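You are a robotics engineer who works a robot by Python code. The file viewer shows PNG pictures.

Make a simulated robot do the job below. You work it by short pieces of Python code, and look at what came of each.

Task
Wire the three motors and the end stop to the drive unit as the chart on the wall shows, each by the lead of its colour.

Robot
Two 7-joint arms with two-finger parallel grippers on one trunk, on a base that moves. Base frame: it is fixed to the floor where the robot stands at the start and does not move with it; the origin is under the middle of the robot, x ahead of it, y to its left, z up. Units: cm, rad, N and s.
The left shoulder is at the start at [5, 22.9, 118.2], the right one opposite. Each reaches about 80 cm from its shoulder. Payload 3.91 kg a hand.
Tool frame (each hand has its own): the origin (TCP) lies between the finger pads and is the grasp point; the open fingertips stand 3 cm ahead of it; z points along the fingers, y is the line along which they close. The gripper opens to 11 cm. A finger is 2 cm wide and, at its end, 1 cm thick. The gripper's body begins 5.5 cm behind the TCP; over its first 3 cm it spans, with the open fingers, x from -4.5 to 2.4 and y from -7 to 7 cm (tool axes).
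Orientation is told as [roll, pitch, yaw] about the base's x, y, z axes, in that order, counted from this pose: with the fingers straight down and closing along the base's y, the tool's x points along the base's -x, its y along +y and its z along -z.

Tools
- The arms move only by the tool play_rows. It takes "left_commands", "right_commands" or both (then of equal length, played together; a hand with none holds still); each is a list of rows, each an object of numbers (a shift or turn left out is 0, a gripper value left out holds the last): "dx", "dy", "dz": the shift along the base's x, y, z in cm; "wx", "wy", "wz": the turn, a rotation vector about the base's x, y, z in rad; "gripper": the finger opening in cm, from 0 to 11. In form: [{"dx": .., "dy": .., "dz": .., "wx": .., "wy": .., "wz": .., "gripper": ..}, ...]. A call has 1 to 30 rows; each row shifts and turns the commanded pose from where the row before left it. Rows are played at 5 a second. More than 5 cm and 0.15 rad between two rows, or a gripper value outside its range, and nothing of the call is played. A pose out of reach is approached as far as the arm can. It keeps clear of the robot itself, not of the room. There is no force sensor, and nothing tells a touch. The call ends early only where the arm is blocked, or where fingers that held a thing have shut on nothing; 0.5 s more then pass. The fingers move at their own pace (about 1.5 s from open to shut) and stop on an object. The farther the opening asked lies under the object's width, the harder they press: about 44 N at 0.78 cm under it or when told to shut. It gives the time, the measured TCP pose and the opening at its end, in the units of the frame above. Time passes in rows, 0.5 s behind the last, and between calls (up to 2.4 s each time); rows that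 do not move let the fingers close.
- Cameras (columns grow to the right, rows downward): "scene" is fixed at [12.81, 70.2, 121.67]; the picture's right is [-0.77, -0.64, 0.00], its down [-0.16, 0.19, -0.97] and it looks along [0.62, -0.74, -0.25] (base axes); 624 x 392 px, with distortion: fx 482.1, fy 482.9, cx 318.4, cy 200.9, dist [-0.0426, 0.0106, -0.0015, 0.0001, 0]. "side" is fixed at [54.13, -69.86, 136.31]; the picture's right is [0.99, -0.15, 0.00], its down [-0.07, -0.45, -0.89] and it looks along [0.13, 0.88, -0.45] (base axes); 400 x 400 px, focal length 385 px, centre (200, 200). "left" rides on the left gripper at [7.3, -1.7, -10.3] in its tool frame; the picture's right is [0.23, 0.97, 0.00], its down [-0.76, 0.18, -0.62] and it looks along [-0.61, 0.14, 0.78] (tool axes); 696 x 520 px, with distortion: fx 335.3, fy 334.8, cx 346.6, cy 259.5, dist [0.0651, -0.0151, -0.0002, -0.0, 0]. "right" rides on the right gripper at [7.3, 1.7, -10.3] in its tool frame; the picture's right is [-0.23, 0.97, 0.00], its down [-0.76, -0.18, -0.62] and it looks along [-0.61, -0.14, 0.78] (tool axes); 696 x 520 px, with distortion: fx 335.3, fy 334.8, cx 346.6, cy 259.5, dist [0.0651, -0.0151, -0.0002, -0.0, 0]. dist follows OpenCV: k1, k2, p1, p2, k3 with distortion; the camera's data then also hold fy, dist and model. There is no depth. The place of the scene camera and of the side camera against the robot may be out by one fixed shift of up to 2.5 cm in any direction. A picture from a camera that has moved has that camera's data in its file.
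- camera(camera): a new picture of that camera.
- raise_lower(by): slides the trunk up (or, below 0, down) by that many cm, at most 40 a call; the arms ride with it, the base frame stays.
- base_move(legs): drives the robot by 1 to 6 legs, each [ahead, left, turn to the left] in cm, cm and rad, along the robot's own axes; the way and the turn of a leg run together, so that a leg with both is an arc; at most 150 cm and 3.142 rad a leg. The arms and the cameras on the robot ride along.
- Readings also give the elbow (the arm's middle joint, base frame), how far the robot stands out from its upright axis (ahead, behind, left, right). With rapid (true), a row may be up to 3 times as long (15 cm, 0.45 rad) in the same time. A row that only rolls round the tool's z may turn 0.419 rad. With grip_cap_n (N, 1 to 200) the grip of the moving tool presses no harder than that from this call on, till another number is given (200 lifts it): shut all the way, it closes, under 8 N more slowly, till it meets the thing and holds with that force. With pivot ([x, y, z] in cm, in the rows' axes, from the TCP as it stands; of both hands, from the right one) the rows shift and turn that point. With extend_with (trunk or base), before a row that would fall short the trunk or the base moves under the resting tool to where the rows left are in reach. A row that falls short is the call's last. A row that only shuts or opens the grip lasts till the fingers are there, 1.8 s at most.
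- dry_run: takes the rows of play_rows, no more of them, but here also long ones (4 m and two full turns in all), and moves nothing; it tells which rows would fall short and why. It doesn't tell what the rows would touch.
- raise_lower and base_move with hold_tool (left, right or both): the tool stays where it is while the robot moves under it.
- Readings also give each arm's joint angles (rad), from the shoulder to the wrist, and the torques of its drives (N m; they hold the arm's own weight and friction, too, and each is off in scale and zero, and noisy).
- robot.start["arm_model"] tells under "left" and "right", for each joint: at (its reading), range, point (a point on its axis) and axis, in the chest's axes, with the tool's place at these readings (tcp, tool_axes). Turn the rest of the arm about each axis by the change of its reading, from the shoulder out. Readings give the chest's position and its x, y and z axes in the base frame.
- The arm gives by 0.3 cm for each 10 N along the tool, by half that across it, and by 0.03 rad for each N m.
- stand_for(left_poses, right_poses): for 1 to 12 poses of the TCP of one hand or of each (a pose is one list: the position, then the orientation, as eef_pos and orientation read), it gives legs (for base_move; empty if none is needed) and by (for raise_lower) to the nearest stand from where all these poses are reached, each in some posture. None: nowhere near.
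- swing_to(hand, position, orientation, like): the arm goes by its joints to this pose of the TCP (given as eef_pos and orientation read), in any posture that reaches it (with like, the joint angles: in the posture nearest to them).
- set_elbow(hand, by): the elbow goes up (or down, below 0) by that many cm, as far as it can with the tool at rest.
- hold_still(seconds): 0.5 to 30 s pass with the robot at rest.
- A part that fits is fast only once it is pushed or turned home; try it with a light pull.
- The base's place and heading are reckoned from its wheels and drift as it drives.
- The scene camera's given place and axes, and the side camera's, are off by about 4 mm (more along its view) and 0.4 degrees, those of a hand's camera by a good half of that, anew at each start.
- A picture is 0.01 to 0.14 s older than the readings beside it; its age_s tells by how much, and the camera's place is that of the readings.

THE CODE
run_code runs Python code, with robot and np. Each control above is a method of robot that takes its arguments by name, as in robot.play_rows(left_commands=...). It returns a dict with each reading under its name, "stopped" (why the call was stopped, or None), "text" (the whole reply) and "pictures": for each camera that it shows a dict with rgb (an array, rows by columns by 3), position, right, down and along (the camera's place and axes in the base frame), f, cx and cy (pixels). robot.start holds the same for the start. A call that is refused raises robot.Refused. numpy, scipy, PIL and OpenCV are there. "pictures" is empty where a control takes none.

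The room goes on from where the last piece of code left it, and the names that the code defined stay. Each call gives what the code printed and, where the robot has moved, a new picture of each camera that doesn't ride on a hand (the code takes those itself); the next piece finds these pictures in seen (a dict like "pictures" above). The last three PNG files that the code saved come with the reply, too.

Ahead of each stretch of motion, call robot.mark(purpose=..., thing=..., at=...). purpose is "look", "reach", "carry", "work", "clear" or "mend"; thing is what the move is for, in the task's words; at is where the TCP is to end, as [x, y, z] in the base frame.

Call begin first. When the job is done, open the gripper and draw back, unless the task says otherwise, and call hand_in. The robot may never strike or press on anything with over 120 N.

Request:
begin()

```text
The code runs in /workdir/runs/start0.
time: 0.0
left_eef_pos: [39.19, 14.28, 122.49]
left_orientation: [-0.002, 0.0, 0.002]
left_opening: 11.0
left_joint angles: [1.998, 0.634, -1.344, 1.745, -1.117, 1.96, -1.899]
left_joint torques: [10.61, -0.52, 5.39, -1.7, -0.11, 0.1, -0.15]
left_elbow: [28.51, 39.43, 129.33]
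right_eef_pos: [39.62, -12.89, 119.3]
right_orientation: [0.002, 0.001, -0.002]
right_opening: 10.99
right_joint angles: [1.916, 0.616, -1.342, 1.792, -1.18, 1.909, -1.864]
right_joint torques: [10.21, -1.09, 7.15, -1.15, 0.01, -0.12, 0.03]
right_elbow: [29.75, -39.29, 127.74]
trunk travel left (down, up): [-40.2, 10.1]
robot x, y, heading: [-0.31, -0.19, 0.002]
stands out: [44.1, 29.5, 46.3, 45.7]
chest position: [0.1, 0.11, 118.2]
chest axes: [[1.0, 0.0, 0.0], [0.0, 1.0, 0.0], [0.0, 0.0, 1.0]]
at 0 s; pictures: scene, side
```

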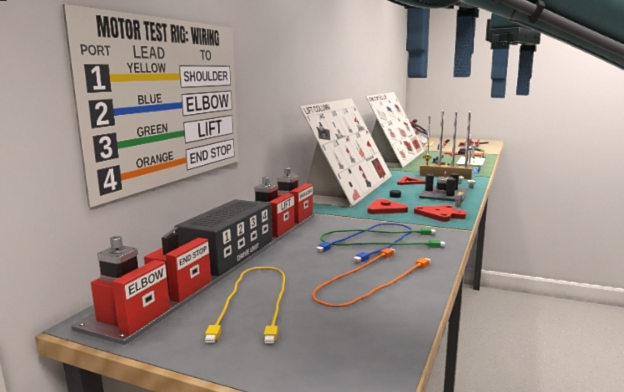

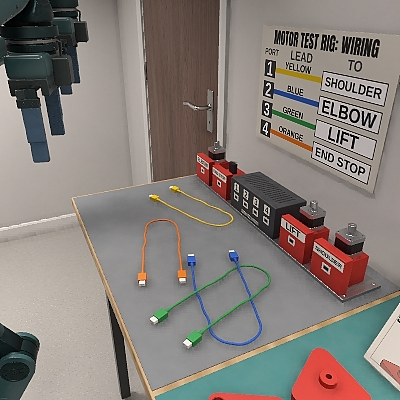

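```python
from PIL import Image
import cv2
print(robot.start.keys())
P={}
for c in ['scene','side','left','right']:
    r=robot.camera(camera=c); P[c]=r['pictures'][c]
    print(c,{k:v for k,v in P[c].items() if k!='rgb'})
def save(p,name,box=None,s=1):
    im=Image.fromarray(p['rgb'] if isinstance(p,dict) else p)
    if box: im=im.crop(box)
    im=im.resize((int(im.width*s),int(im.height*s)),Image.BICUBIC); im.save(name)
save(P['scene'],'a.png',(60,140,480,392),3.5)
save(P['side'],'b.png',(100,130,400,400),4)
Image.fromarray(np.hstack([P['left']['rgb'],P['right']['rgb']])).save('c.png')
print(robot.start['arm_model'])
```

```text
dict_keys(['stopped', 'text', 'time', 'left_eef_pos', 'left_orientation', 'left_opening', 'left_joint angles', 'left_joint torques', 'left_elbow', 'right_eef_pos', 'right_orientation', 'right_opening', 'right_joint angles', 'right_joint torques', 'right_elbow', 'trunk travel left (down, up)', 'robot x, y, heading', 'stands out', 'chest position', 'chest axes', 'pictures', 'arm_model'])
scene {'position': array([ 12.81,  70.2 , 121.67]), 'right': array([-0.7685, -0.6399,  0.    ]), 'down': array([-0.1612,  0.1936, -0.9677]), 'along': array([ 0.6192, -0.7437, -0.2519]), 'f': 482.1, 'cx': 318.4, 'cy': 200.9, 'fy': 482.9, 'dist': array([-0.0426,  0.0106, -0.0015,  0.0001,  0.    ]), 'model': 'radial', 'age_s': 0.089}
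side {'position': array([ 54.13, -69.86, 136.31]), 'right': array([ 0.9893, -0.1456,  0.    ]), 'down': array([-0.0657, -0.4463, -0.8925]), 'along': array([ 0.13  ,  0.8829, -0.4511]), 'f': 384.9, 'cx': 200.0, 'cy': 200.0, 'age_s': 0.116}
left {'position': array([ 31.92,  12.53, 132.73]), 'right': array([-2.280e-01,  9.737e-01, -4.000e-04]), 'down': array([0.7616, 0.1785, 0.6231]), 'along': array([ 0.6067,  0.1418, -0.7822]), 'f': 335.3, 'cx': 346.6, 'cy': 259.5, 'fy': 334.8, 'dist': array([ 0.0651, -0.0151, -0.0002, -0.    ,  0.    ]), 'model': 'radial', 'age_s': 0.096}
right {'position': array([ 32.22, -11.3 , 129.63]), 'right': array([0.2301, 0.9732, 0.0025]), 'down': array([ 0.7606, -0.1814,  0.6234]), 'along': array([ 0.6071, -0.1416, -0.7819]), 'f': 335.3, 'cx': 346.6, 'cy': 259.5, 'fy': 334.8, 'dist': array([ 0.0651, -0.0151, -0.0002, -0.    ,  0.    ]), 'model': 'radial', 'age_s': 0.12}
{'left': {'at': [1.99805, 0.63425, -1.34373, 1.74498, -1.11631, 1.95913, -1.89805], 'range': [[-1.15192, 2.96706], [-0.40143, 2.56563], [-2.56563, 2.56563], [0.03491, 2.51327], [-2.86234, 2.86234], [-2.00713, 2.00713], [-3.00197, 3.00197]], 'point': [[5.0, 16.46, 0.0], [5.0, 22.9, 0.0], [11.82, 28.41, 3.1], [28.59, 39.7, 11.24], [33.05, 32.19, 15.69], [39.14, 14.33, 23.43], [39.14, 14.32, 17.93]], 'axis': [[0.0, -1.0, 0.0], [-0.4145, 0.0, 0.9101], [-0.7331, -0.5926, -0.3338], [0.5252, -0.1813, -0.8315], [-0.2986, 0.8757, -0.3795], [0.9466, 0.3226, -0.0004], [0.0001, 0.0009, 1.0]], 'slides': [False, False, False, False, False, False, False], 'tcp': [39.14, 14.31, 4.43], 'tool_axes': [[-1.0, -0.0011, 0.0001], [-0.0011, 1.0, -0.0009], [-0.0001, -0.0009, -1.0]]}, 'right': {'at': [1.91707, 0.61645, -1.34251, 1.79193, -1.18037, 1.90939, -1.86366], 'range': [[-1.15192, 2.96706], [-0.40143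, 2.56563], [-2.56563, 2.56563], [0.03491, 2.51327], [-2.86234, 2.86234], [-2.00713, 2.00713], [-3.00197, 3.00197]], 'point': [[5.0, -16.46, 0.0], [5.0, -22.9, 0.0], [12.14, -28.28, 2.58], [29.7, -39.23, 9.39], [34.02, -31.35, 13.31], [39.6, -12.95, 20.11], [39.6, -12.94, 14.61]], 'axis': [[0.0, -1.0, 0.0], [0.3394, 0.0, -0.9406], [0.7675, -0.5781, 0.2769], [-0.4537, -0.1846, 0.8718], [0.2735, 0.9022, 0.3334], [-0.957, 0.2902, 0.0], [0.0004, 0.0013, -1.0]], 'slides': [False, False, False, False, False, False, False], 'tcp': [39.61, -12.92, 1.11], 'tool_axes': [[-1.0, 0.0015, -0.0004], [0.0015, 1.0, 0.0013], [0.0004, 0.0013, -1.0]]}}
at 0 s; pictures: a.png, b.png, c.png
```

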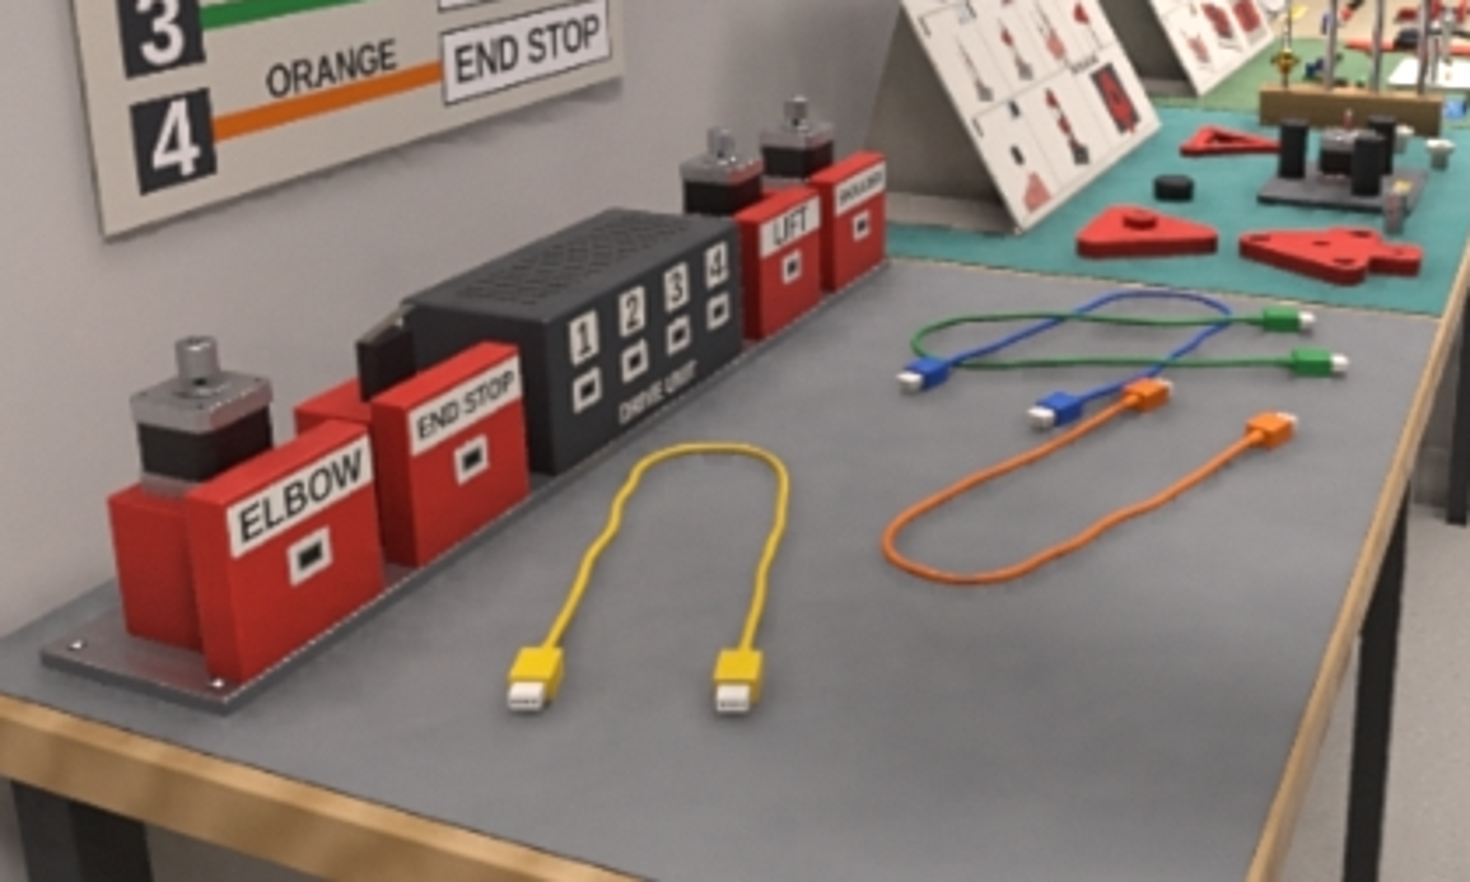

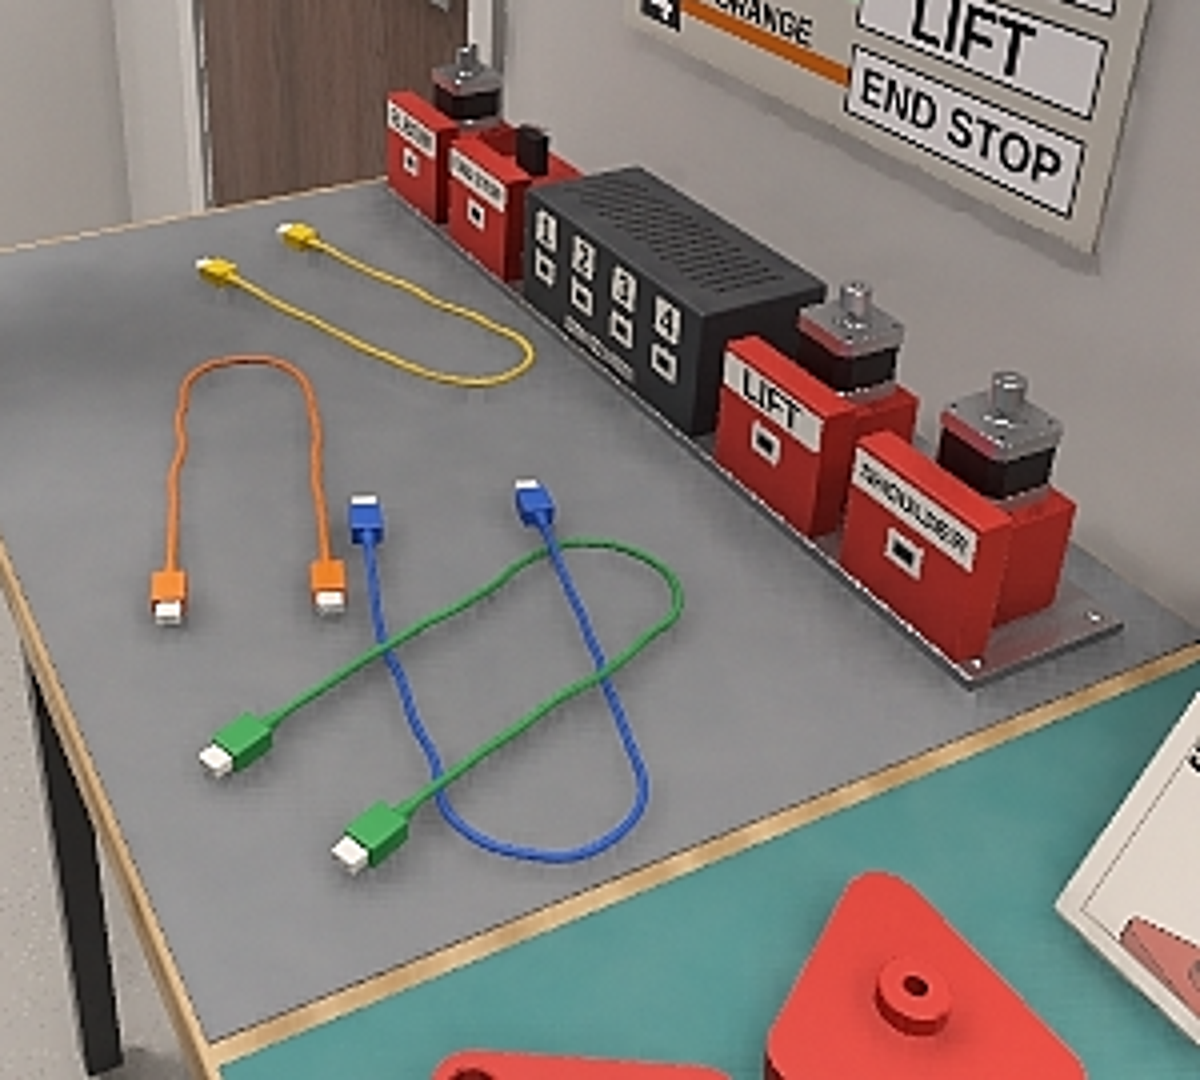

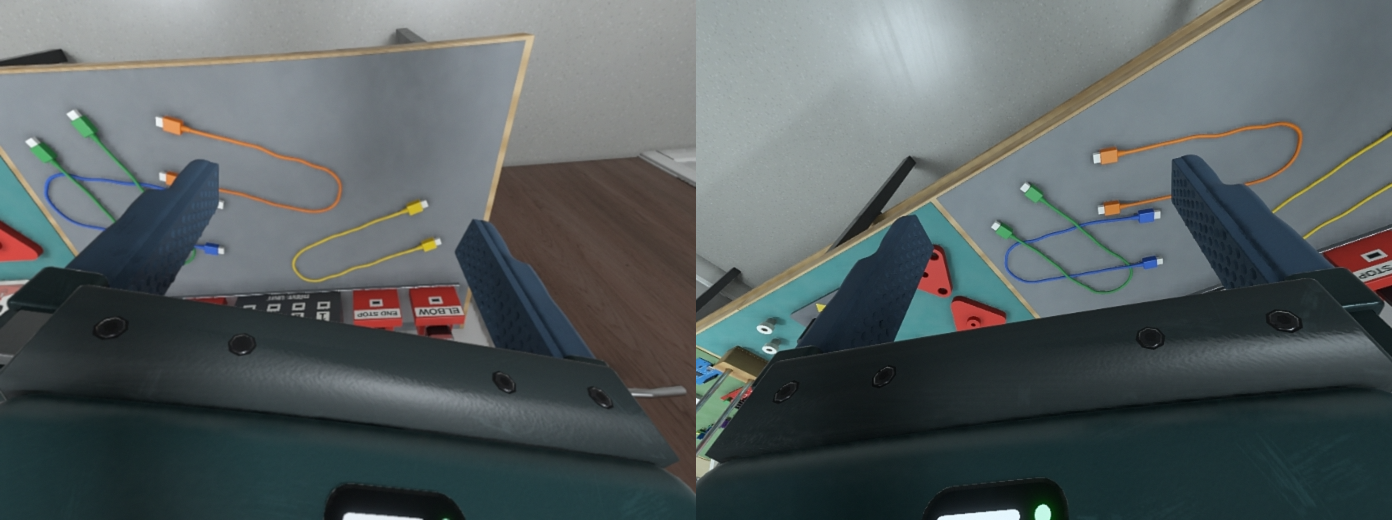

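```python
from PIL import ImageDraw
def grid(p,name,box=None,s=3,step=20):
    rgb=p['rgb'] if isinstance(p,dict) else p
    im=Image.fromarray(rgb)
    if box is None: box=(0,0,im.width,im.height)
    box=tuple(int(b) for b in box)
    im=im.crop(box); im=im.resize((int(im.width*s),int(im.height*s)),Image.BICUBIC)
    d=ImageDraw.Draw(im)
    for x in range((box[0]//step+1)*step,box[2],step):
        X=(x-box[0]+.5)*s; d.line([(X,0),(X,8)],fill=(255,255,0)); d.text((X+2,8),str(x),fill=(255,255,0))
        for y in range((box[1]//step+1)*step,box[3],step):
            Y=(y-box[1]+.5)*s; d.line([(X-2,Y),(X+2,Y)],fill=(0,255,255)); d.line([(X,Y-2),(X,Y+2)],fill=(0,255,255))
    for y in range((box[1]//step+1)*step,box[3],step):
        Y=(y-box[1]+.5)*s; d.line([(0,Y),(8,Y)],fill=(255,255,0)); d.text((10,Y-5),str(y),fill=(255,255,0))
    im.save(name)
def KD(p):
    K=np.array([[p['f'],0,p['cx']],[0,p.get('fy',p['f']),p['cy']],[0,0,1.]])
    return K,np.array(p.get('dist',np.zeros(5)),float)
def Rc(p):
    R=np.array([p['right'],p['down'],p['along']],float).T
    u,_,v=np.linalg.svd(R); return u@v
def ray(p,uv):
    K,D=KD(p)
    x=cv2.undistortPoints(np.array([[uv]],float),K,D)[0,0]
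    d=Rc(p)@np.array([x[0],x[1],1.]); return np.array(p['position'],float),d/np.linalg.norm(d)
def proj(p,X):
    K,D=KD(p); X=np.atleast_2d(np.array(X,float))
    c=(X-p['position'])@Rc(p)
    return cv2.projectPoints(c,np.zeros(3),np.zeros(3),K,D)[0][:,0]
def onz(p,uv,z):
    o,d=ray(p,uv); return o+d*(z-o[2])/d[2]
def tri(*obs):
    A=np.zeros((3,3));b=np.zeros(3);rs=[]
    for p,uv in obs:
        o,d=ray(p,uv);M=np.eye(3)-np.outer(d,d);A+=M;b+=M@o;rs.append((o,M))
    X=np.linalg.solve(A,b); return X.round(2),[round(float(np.linalg.norm(M@(X-o))),2) for o,M in rs]
np.set_printoptions(precision=3,suppress=True,linewidth=150)
grid(P['left'],'a.png',(0,90,260,300),5)
grid(P['left'],'b.png',(220,150,480,350),5)
grid(P['right'],'c.png',(270,110,520,320),5)
```

```text
at 0 s; pictures: a.png, b.png, c.png
```

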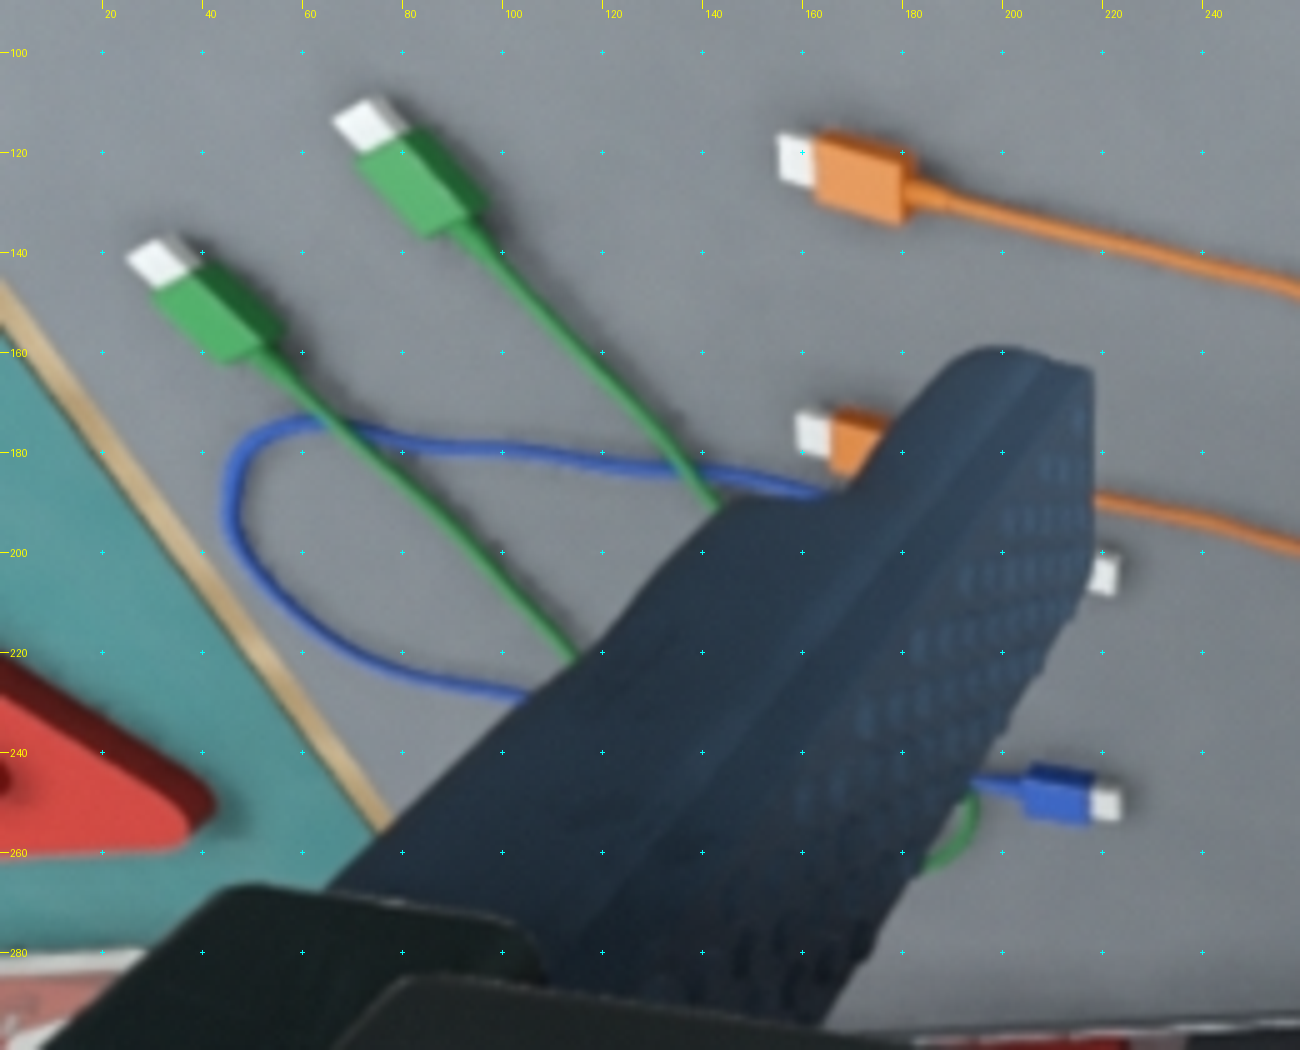

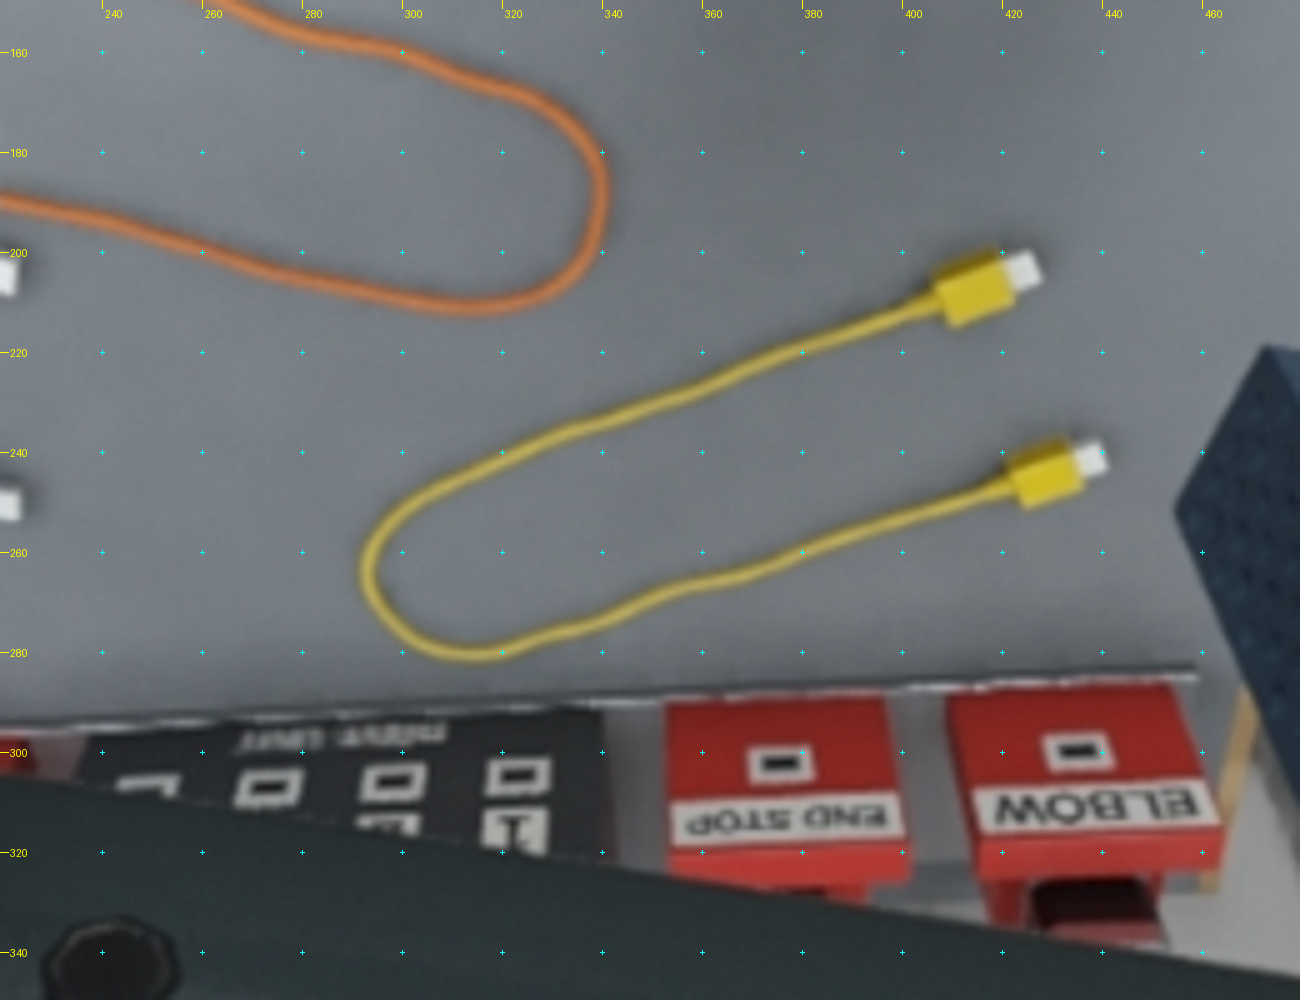

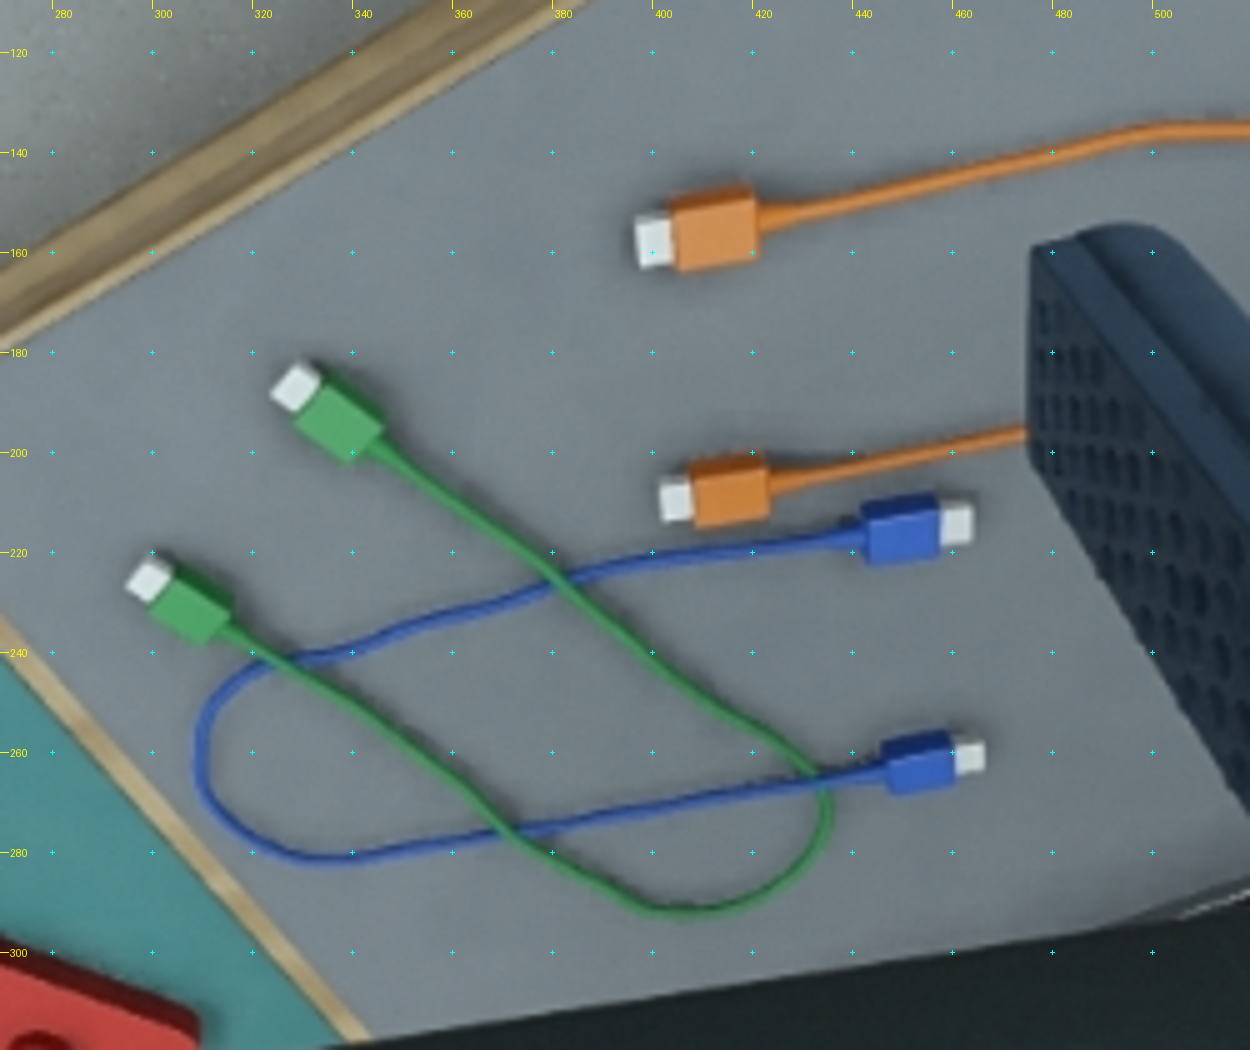

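```python
L,R_,SC,SD=P['left'],P['right'],P['scene'],P['side']
pts={'O1tip':((158.8,121.5),(400.2,158)),'O1':((171,125.3),(412.5,156.2)),'O2tip':((162,176.5),(404.6,209.5)),
'G1tip':((72.3,114.3),(328.6,187)),'G1':((81.8,127.6),(337,194.2)),'G2tip':((31.3,142),(299,225.5)),'G2':((40.6,153.8),(307.3,231.8)),'B2tip':((220.7,250.5),(463.5,261)),'B2':((211,250),(453.6,263.7))}
for k,(a,b) in pts.items():
    X,e=tri((L,a),(R_,b)); print(k,X,e,proj(SC,X),proj(SD,X))
grid(SC,'a.png',(120,170,340,360),6,10)
grid(SD,'b.png',(185,150,365,310),7,10)
grid(SD,'c.png',(125,175,285,360),6,10)
```

```text
O1tip [51.   -8.27 86.1 ] [0.13, 0.13] [[428.582 270.017]] [[139.387 288.051]]
O1 [51.01 -6.69 86.37] [0.12, 0.12] [[424.659 271.211]] [[139.29  281.932]]
O2tip [58.86 -8.66 86.27] [0.15, 0.15] [[393.871 258.897]] [[178.899 284.904]]
G1tip [ 52.8  -18.65  86.09] [0.11, 0.11] [[444.119 252.837]] [[150.114 325.378]]
G1 [ 54.1  -17.74  86.35] [0.18, 0.18] [[436.477 251.456]] [[157.214 319.752]]
G2tip [ 58.03 -24.8   86.  ] [0.12, 0.12] [[434.673 240.389]] [[183.475 349.917]]
G2 [ 59.21 -23.79  86.44] [0.16, 0.16] [[427.904 238.571]] [[189.847 342.375]]
B2tip [70.67 -0.5  86.44] [0.12, 0.12] [[322.231 255.839]] [[228.063 255.863]]
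B2 [70.92 -2.09 86.43] [0.14, 0.14] [[326.21 253.44]] [[230.697 259.963]]
at 0 s; pictures: a.png, b.png, c.png
```

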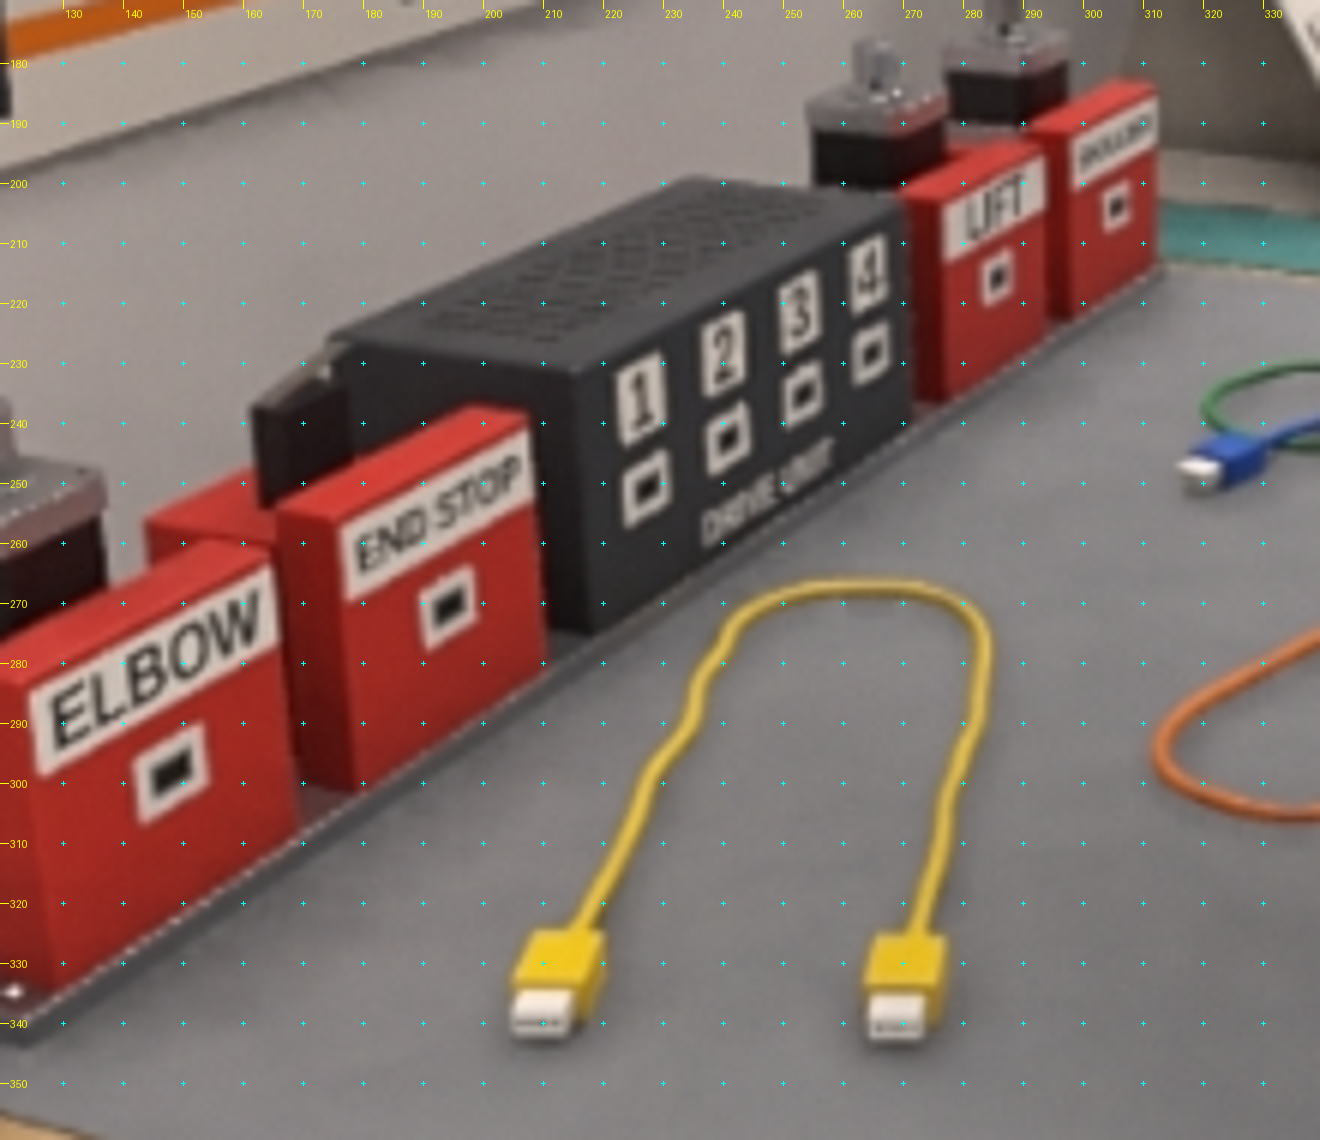

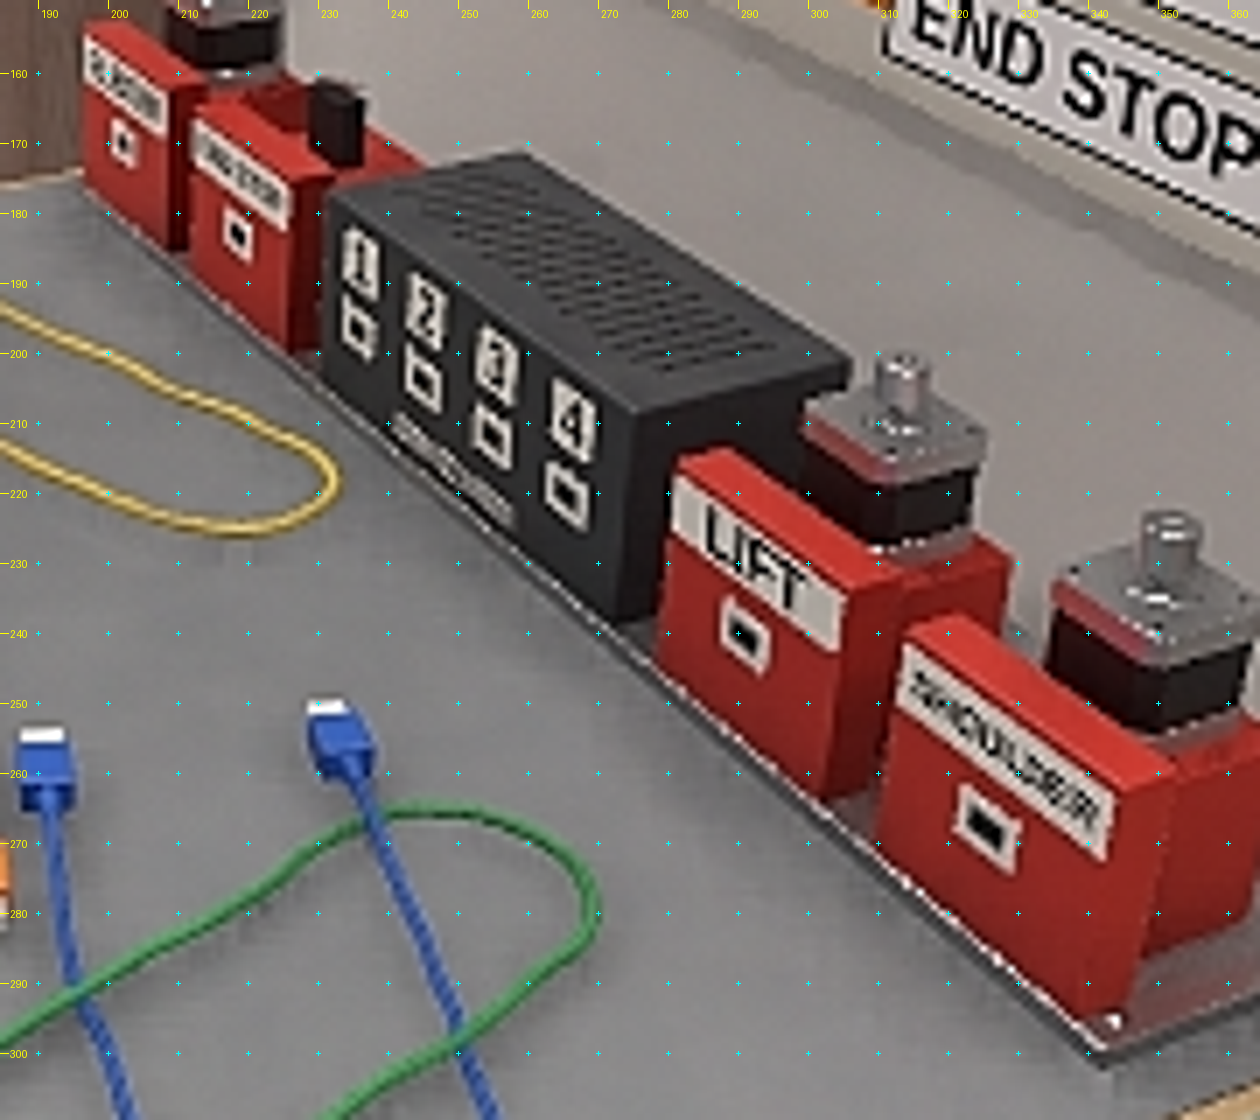

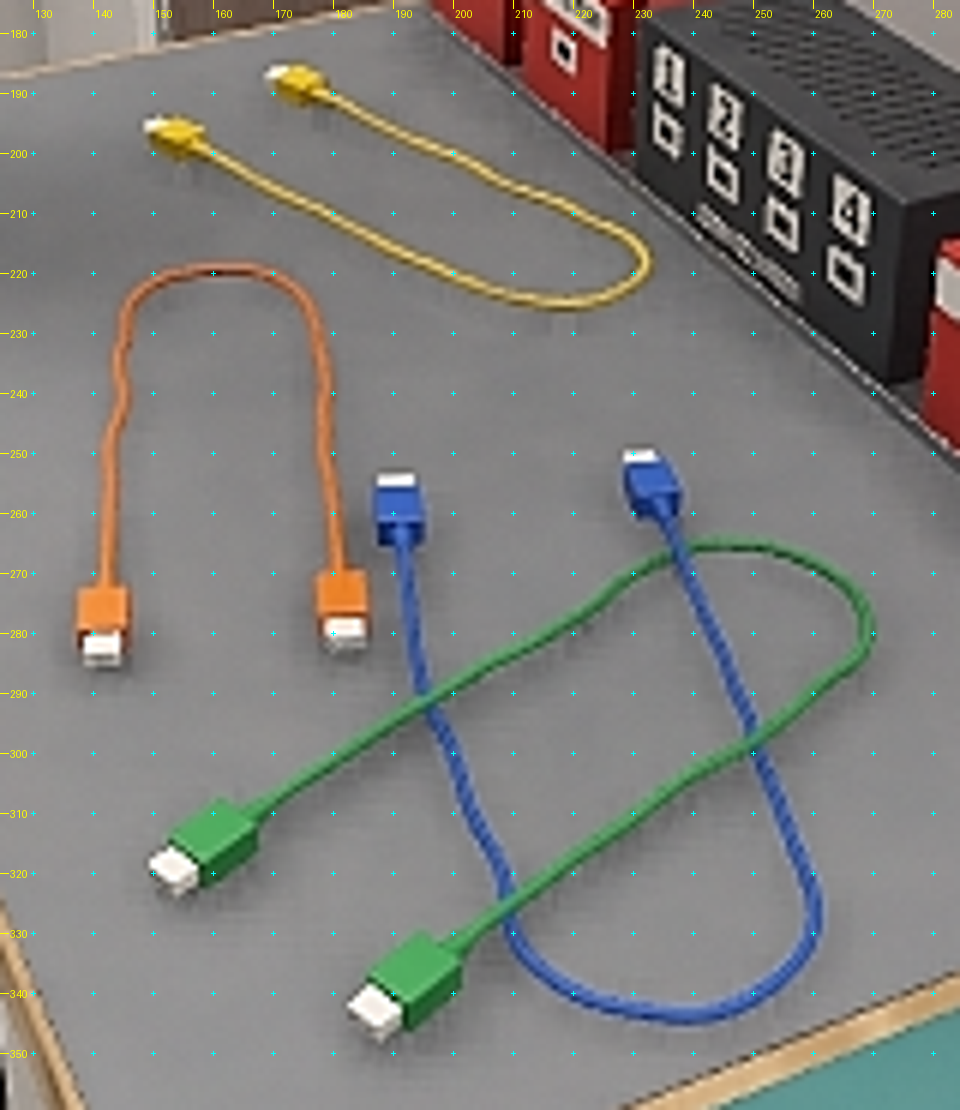

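```python
grid(SC,'a.png',(305,215,455,280),9,10)
grid(R_,'b.png',(560,110,696,300),6,10)
```

```text
at 0 s; pictures: a.png, b.png
```

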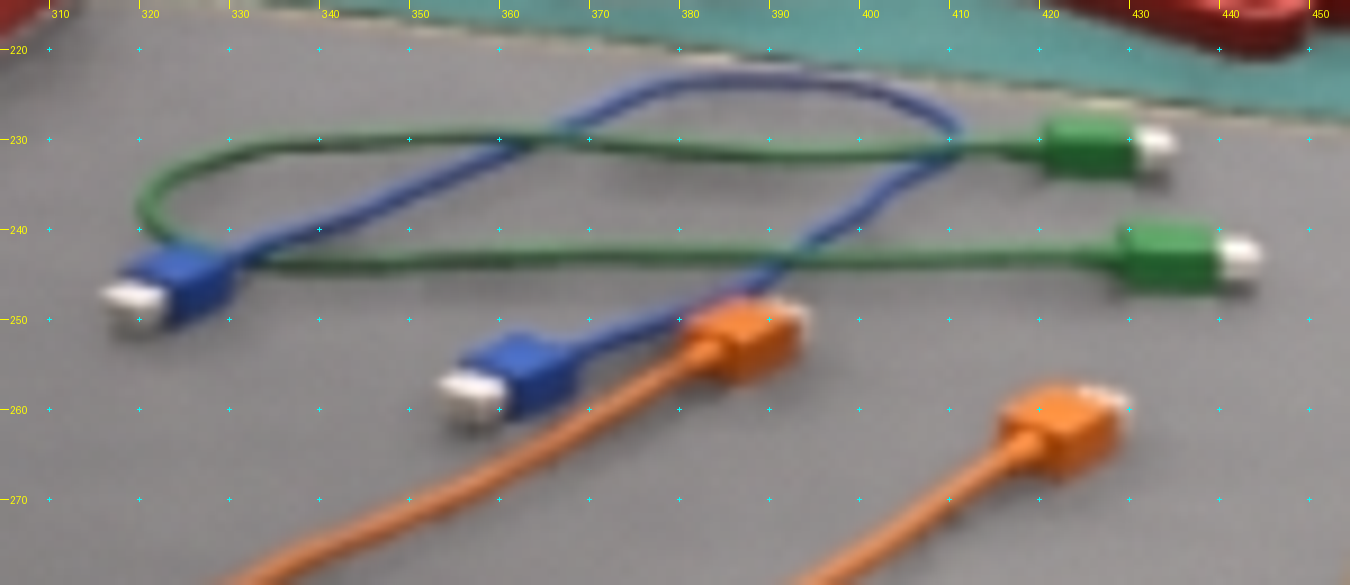

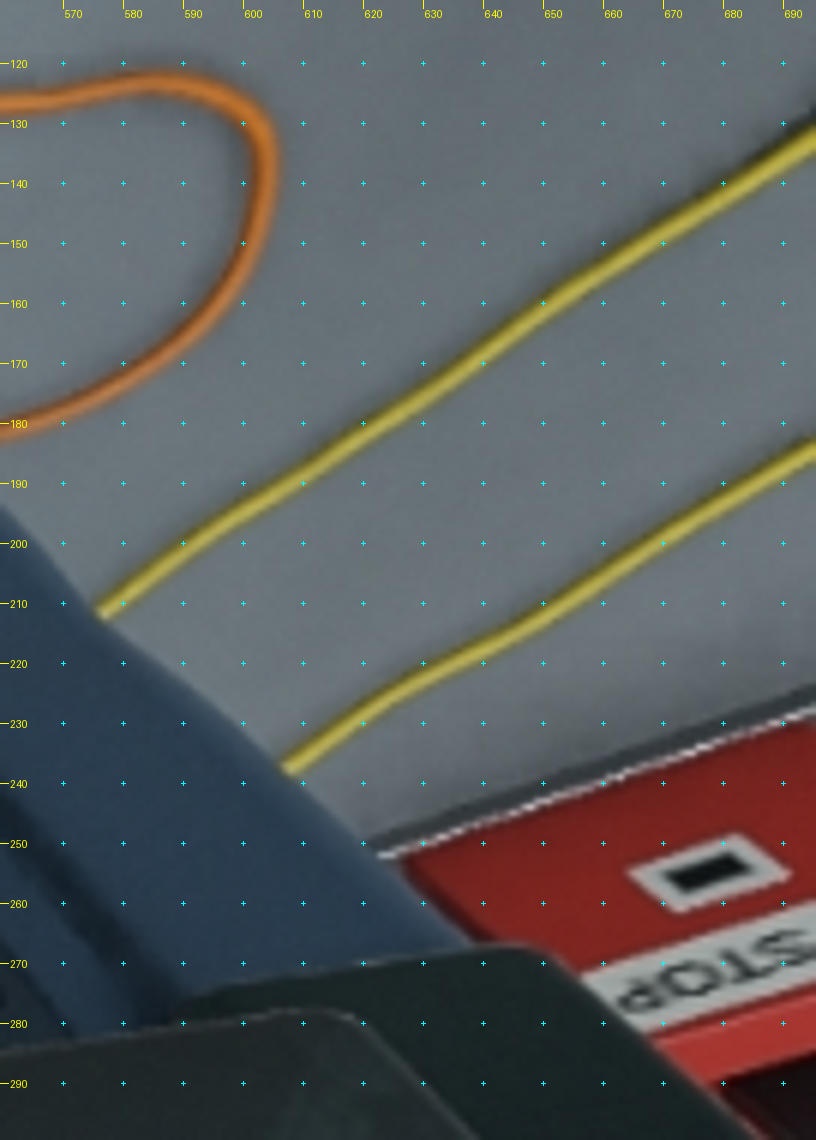

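```python
from scipy.optimize import least_squares
from scipy.spatial.transform import Rotation as Rot
obs={
'O1':dict(left=(171,125.3),right=(412.5,156.2),scene=(422.3,259.7),side=(141.6,275)),
'O2':dict(right=(415.8,209),scene=(387.3,249.8),side=(181.3,272)),
'G1':dict(left=(81.8,127.6),right=(337,194.2),scene=(434.3,240.6),side=(159.5,312.3)),
'G2':dict(left=(40.6,153.8),right=(307.3,231.8),scene=(425.6,228.8),side=(193.4,334.6)),
'B1':dict(right=(450,216),scene=(362,253.6),side=(190.8,258.2)),
'B2':dict(left=(211,250),right=(453.6,263.7),scene=(324.2,243.7),side=(233,253.8)),
'Y1':dict(left=(414.5,208.3),scene=(270.3,329),side=(154.5,195.6)),
'Y2':dict(left=(428.8,245.2),scene=(212.5,328.4),side=(174.2,187.3)),
'ELBOW':dict(left=(435.2,299.8),scene=(147.8,298.2),side=(202,170)),
'STOP':dict(left=(375.8,302.4),right=(677.7,255),scene=(194.3,270.5),side=(218.4,183)),
'P1':dict(left=(323.4,304.9),scene=(227.2,250.6),side=(235.7,196.4)),
'P2':dict(left=(298.2,306),scene=(240.8,242.4),side=(245,204.1)),
'P3':dict(left=(273.3,307.3),scene=(253.1,235),side=(254.9,211.9)),
'P4':dict(scene=(264.5,228.2),side=(265.5,220.2)),
'LIFT':dict(scene=(285.7,215.5),side=(290.9,240.2)),
'SHOULDER':dict(scene=(305.6,203.7),side=(325.4,267.8)),
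}
def adj(p,dp,dr):
    q=dict(p); R=Rot.from_rotvec(dr).as_matrix()@Rc(p)
    q['position']=p['position']+dp; q['right'],q['down'],q['along']=R.T; return q
names=list(obs); cams=['scene','side','left','right']
X0=np.array([tri(*[(P[c],uv) for c,uv in obs[n].items()])[0] for n in names])
def unpack(x):
    sh=x[:3]; C={}
    for i,c in enumerate(cams):
        v=x[3+6*i:9+6*i]; C[c]=adj(P[c],v[:3]+(sh if i<2 else 0),v[3:])
    return C,x[27:].reshape(-1,3)
def res(x):
    C,X=unpack(x); r=list(x[:3]/1.5)
    for i in range(4):
        v=x[3+6*i:9+6*i]; k=1 if i<2 else .55
        r+=list(v[:3]/(.35*k))+list(v[3:]/(.006*k))
    for n,Xn in zip(names,X):
        for c,uv in obs[n].items(): r+=list((proj(C[c],Xn)[0]-uv)/.4)
    r+=list((X[:8,2]-X[:8,2].mean())/.05)+list((X[8:,2]-X[8:,2].mean())/.1)
    return np.array(r)
s=least_squares(res,np.r_[np.zeros(27),X0.ravel()])
C0,X=unpack(s.x); print(s.cost,s.x[:3],s.x[3:27].reshape(4,6)); camfit0=s.x[:27].copy()
W=dict(zip(names,X))
for n in names: print(n,W[n])
```

```text
13.480152233194346 [-0.826 -0.193 -1.362] [[ 0.04   0.032 -0.071  0.009 -0.003 -0.001]
 [-0.085 -0.043 -0.003 -0.002 -0.003 -0.003]
 [-0.146 -0.058  0.086  0.     0.002  0.002]
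 [ 0.159  0.061 -0.064 -0.003 -0.001 -0.001]]
O1 [50.998 -6.78  86.384]
O2 [59.    -7.172 86.424]
G1 [ 54.069 -17.812  86.386]
G2 [ 59.238 -23.894  86.398]
B1 [61.541 -2.382 86.37 ]
B2 [70.913 -2.177 86.383]
Y1 [55.151 28.949 86.401]
Y2 [61.379 33.89  86.394]
ELBOW [70.358 38.02  89.743]
STOP [73.424 27.816 89.798]
P1 [76.278 18.613 89.788]
P2 [77.663 14.166 89.754]
P3 [79.03   9.778 89.75 ]
P4 [80.356  5.405 89.758]
LIFT [83.16  -3.8   89.779]
SHOULDER [ 86.29 -14.07  89.76]
at 0 s; pictures: none, as the robot has not moved
```

```python
def ortho(p,z,xr,yr,s,name=None,step=5):
    # picture: up = +x, left = +y
    xs=np.arange(xr[1],xr[0],-1/s); ys=np.arange(yr[1],yr[0],-1/s)
    Yg,Xg=np.meshgrid(ys,xs); pts=np.c_[Xg.ravel(),Yg.ravel(),np.full(Xg.size,z)]
    uv=fproj(p,pts).reshape(Xg.shape+(2,)).astype(np.float32)
    im=cv2.remap(p['rgb'],uv[...,0],uv[...,1],cv2.INTER_CUBIC)
    im=Image.fromarray(im); d=ImageDraw.Draw(im)
    for x in np.arange(np.ceil(xr[0]/step)*step,xr[1],step):
        d.text((2,(xr[1]-x)*s-5),'%g'%x,fill=(255,255,0))
        for y in np.arange(np.ceil(yr[0]/step)*step,yr[1],step):
            U,V=(yr[1]-y)*s,(xr[1]-x)*s; d.line([(U-2,V),(U+2,V)],fill=(0,255,255)); d.line([(U,V-2),(U,V+2)],fill=(0,255,255))
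    for y in np.arange(np.ceil(yr[0]/step)*step,yr[1],step): d.text(((yr[1]-y)*s-5,2),'%g'%y,fill=(255,255,0))
    if name: im.save(name)
    return im
def fproj(p,X):
    K,D=KD(p); c=(np.atleast_2d(X)-p['position'])@Rc(p)
    z=np.maximum(c[:,2],1e-3); x=c[:,0]/z;y=c[:,1]/z; r2=np.minimum(x*x+y*y,3.0)
    k=1+D[0]*r2+D[1]*r2**2+D[4]*r2**3
    xd=x*k+2*D[2]*x*y+D[3]*(r2+2*x*x); yd=y*k+D[2]*(r2+2*y*y)+2*D[3]*x*y
    return np.c_[K[0,0]*xd+K[0,2],K[1,1]*yd+K[1,2]]
ortho(C0['side'],85.3,(35,100),(-40,55),14,'a.png')
ortho(C0['left'],86.4,(35,90),(-40,55),14,'b.png')
ortho(C0['right'],86.4,(46,76),(-30,5),36,'c.png',1)
```

```text
at 0 s; pictures: a.png, b.png, c.png
```

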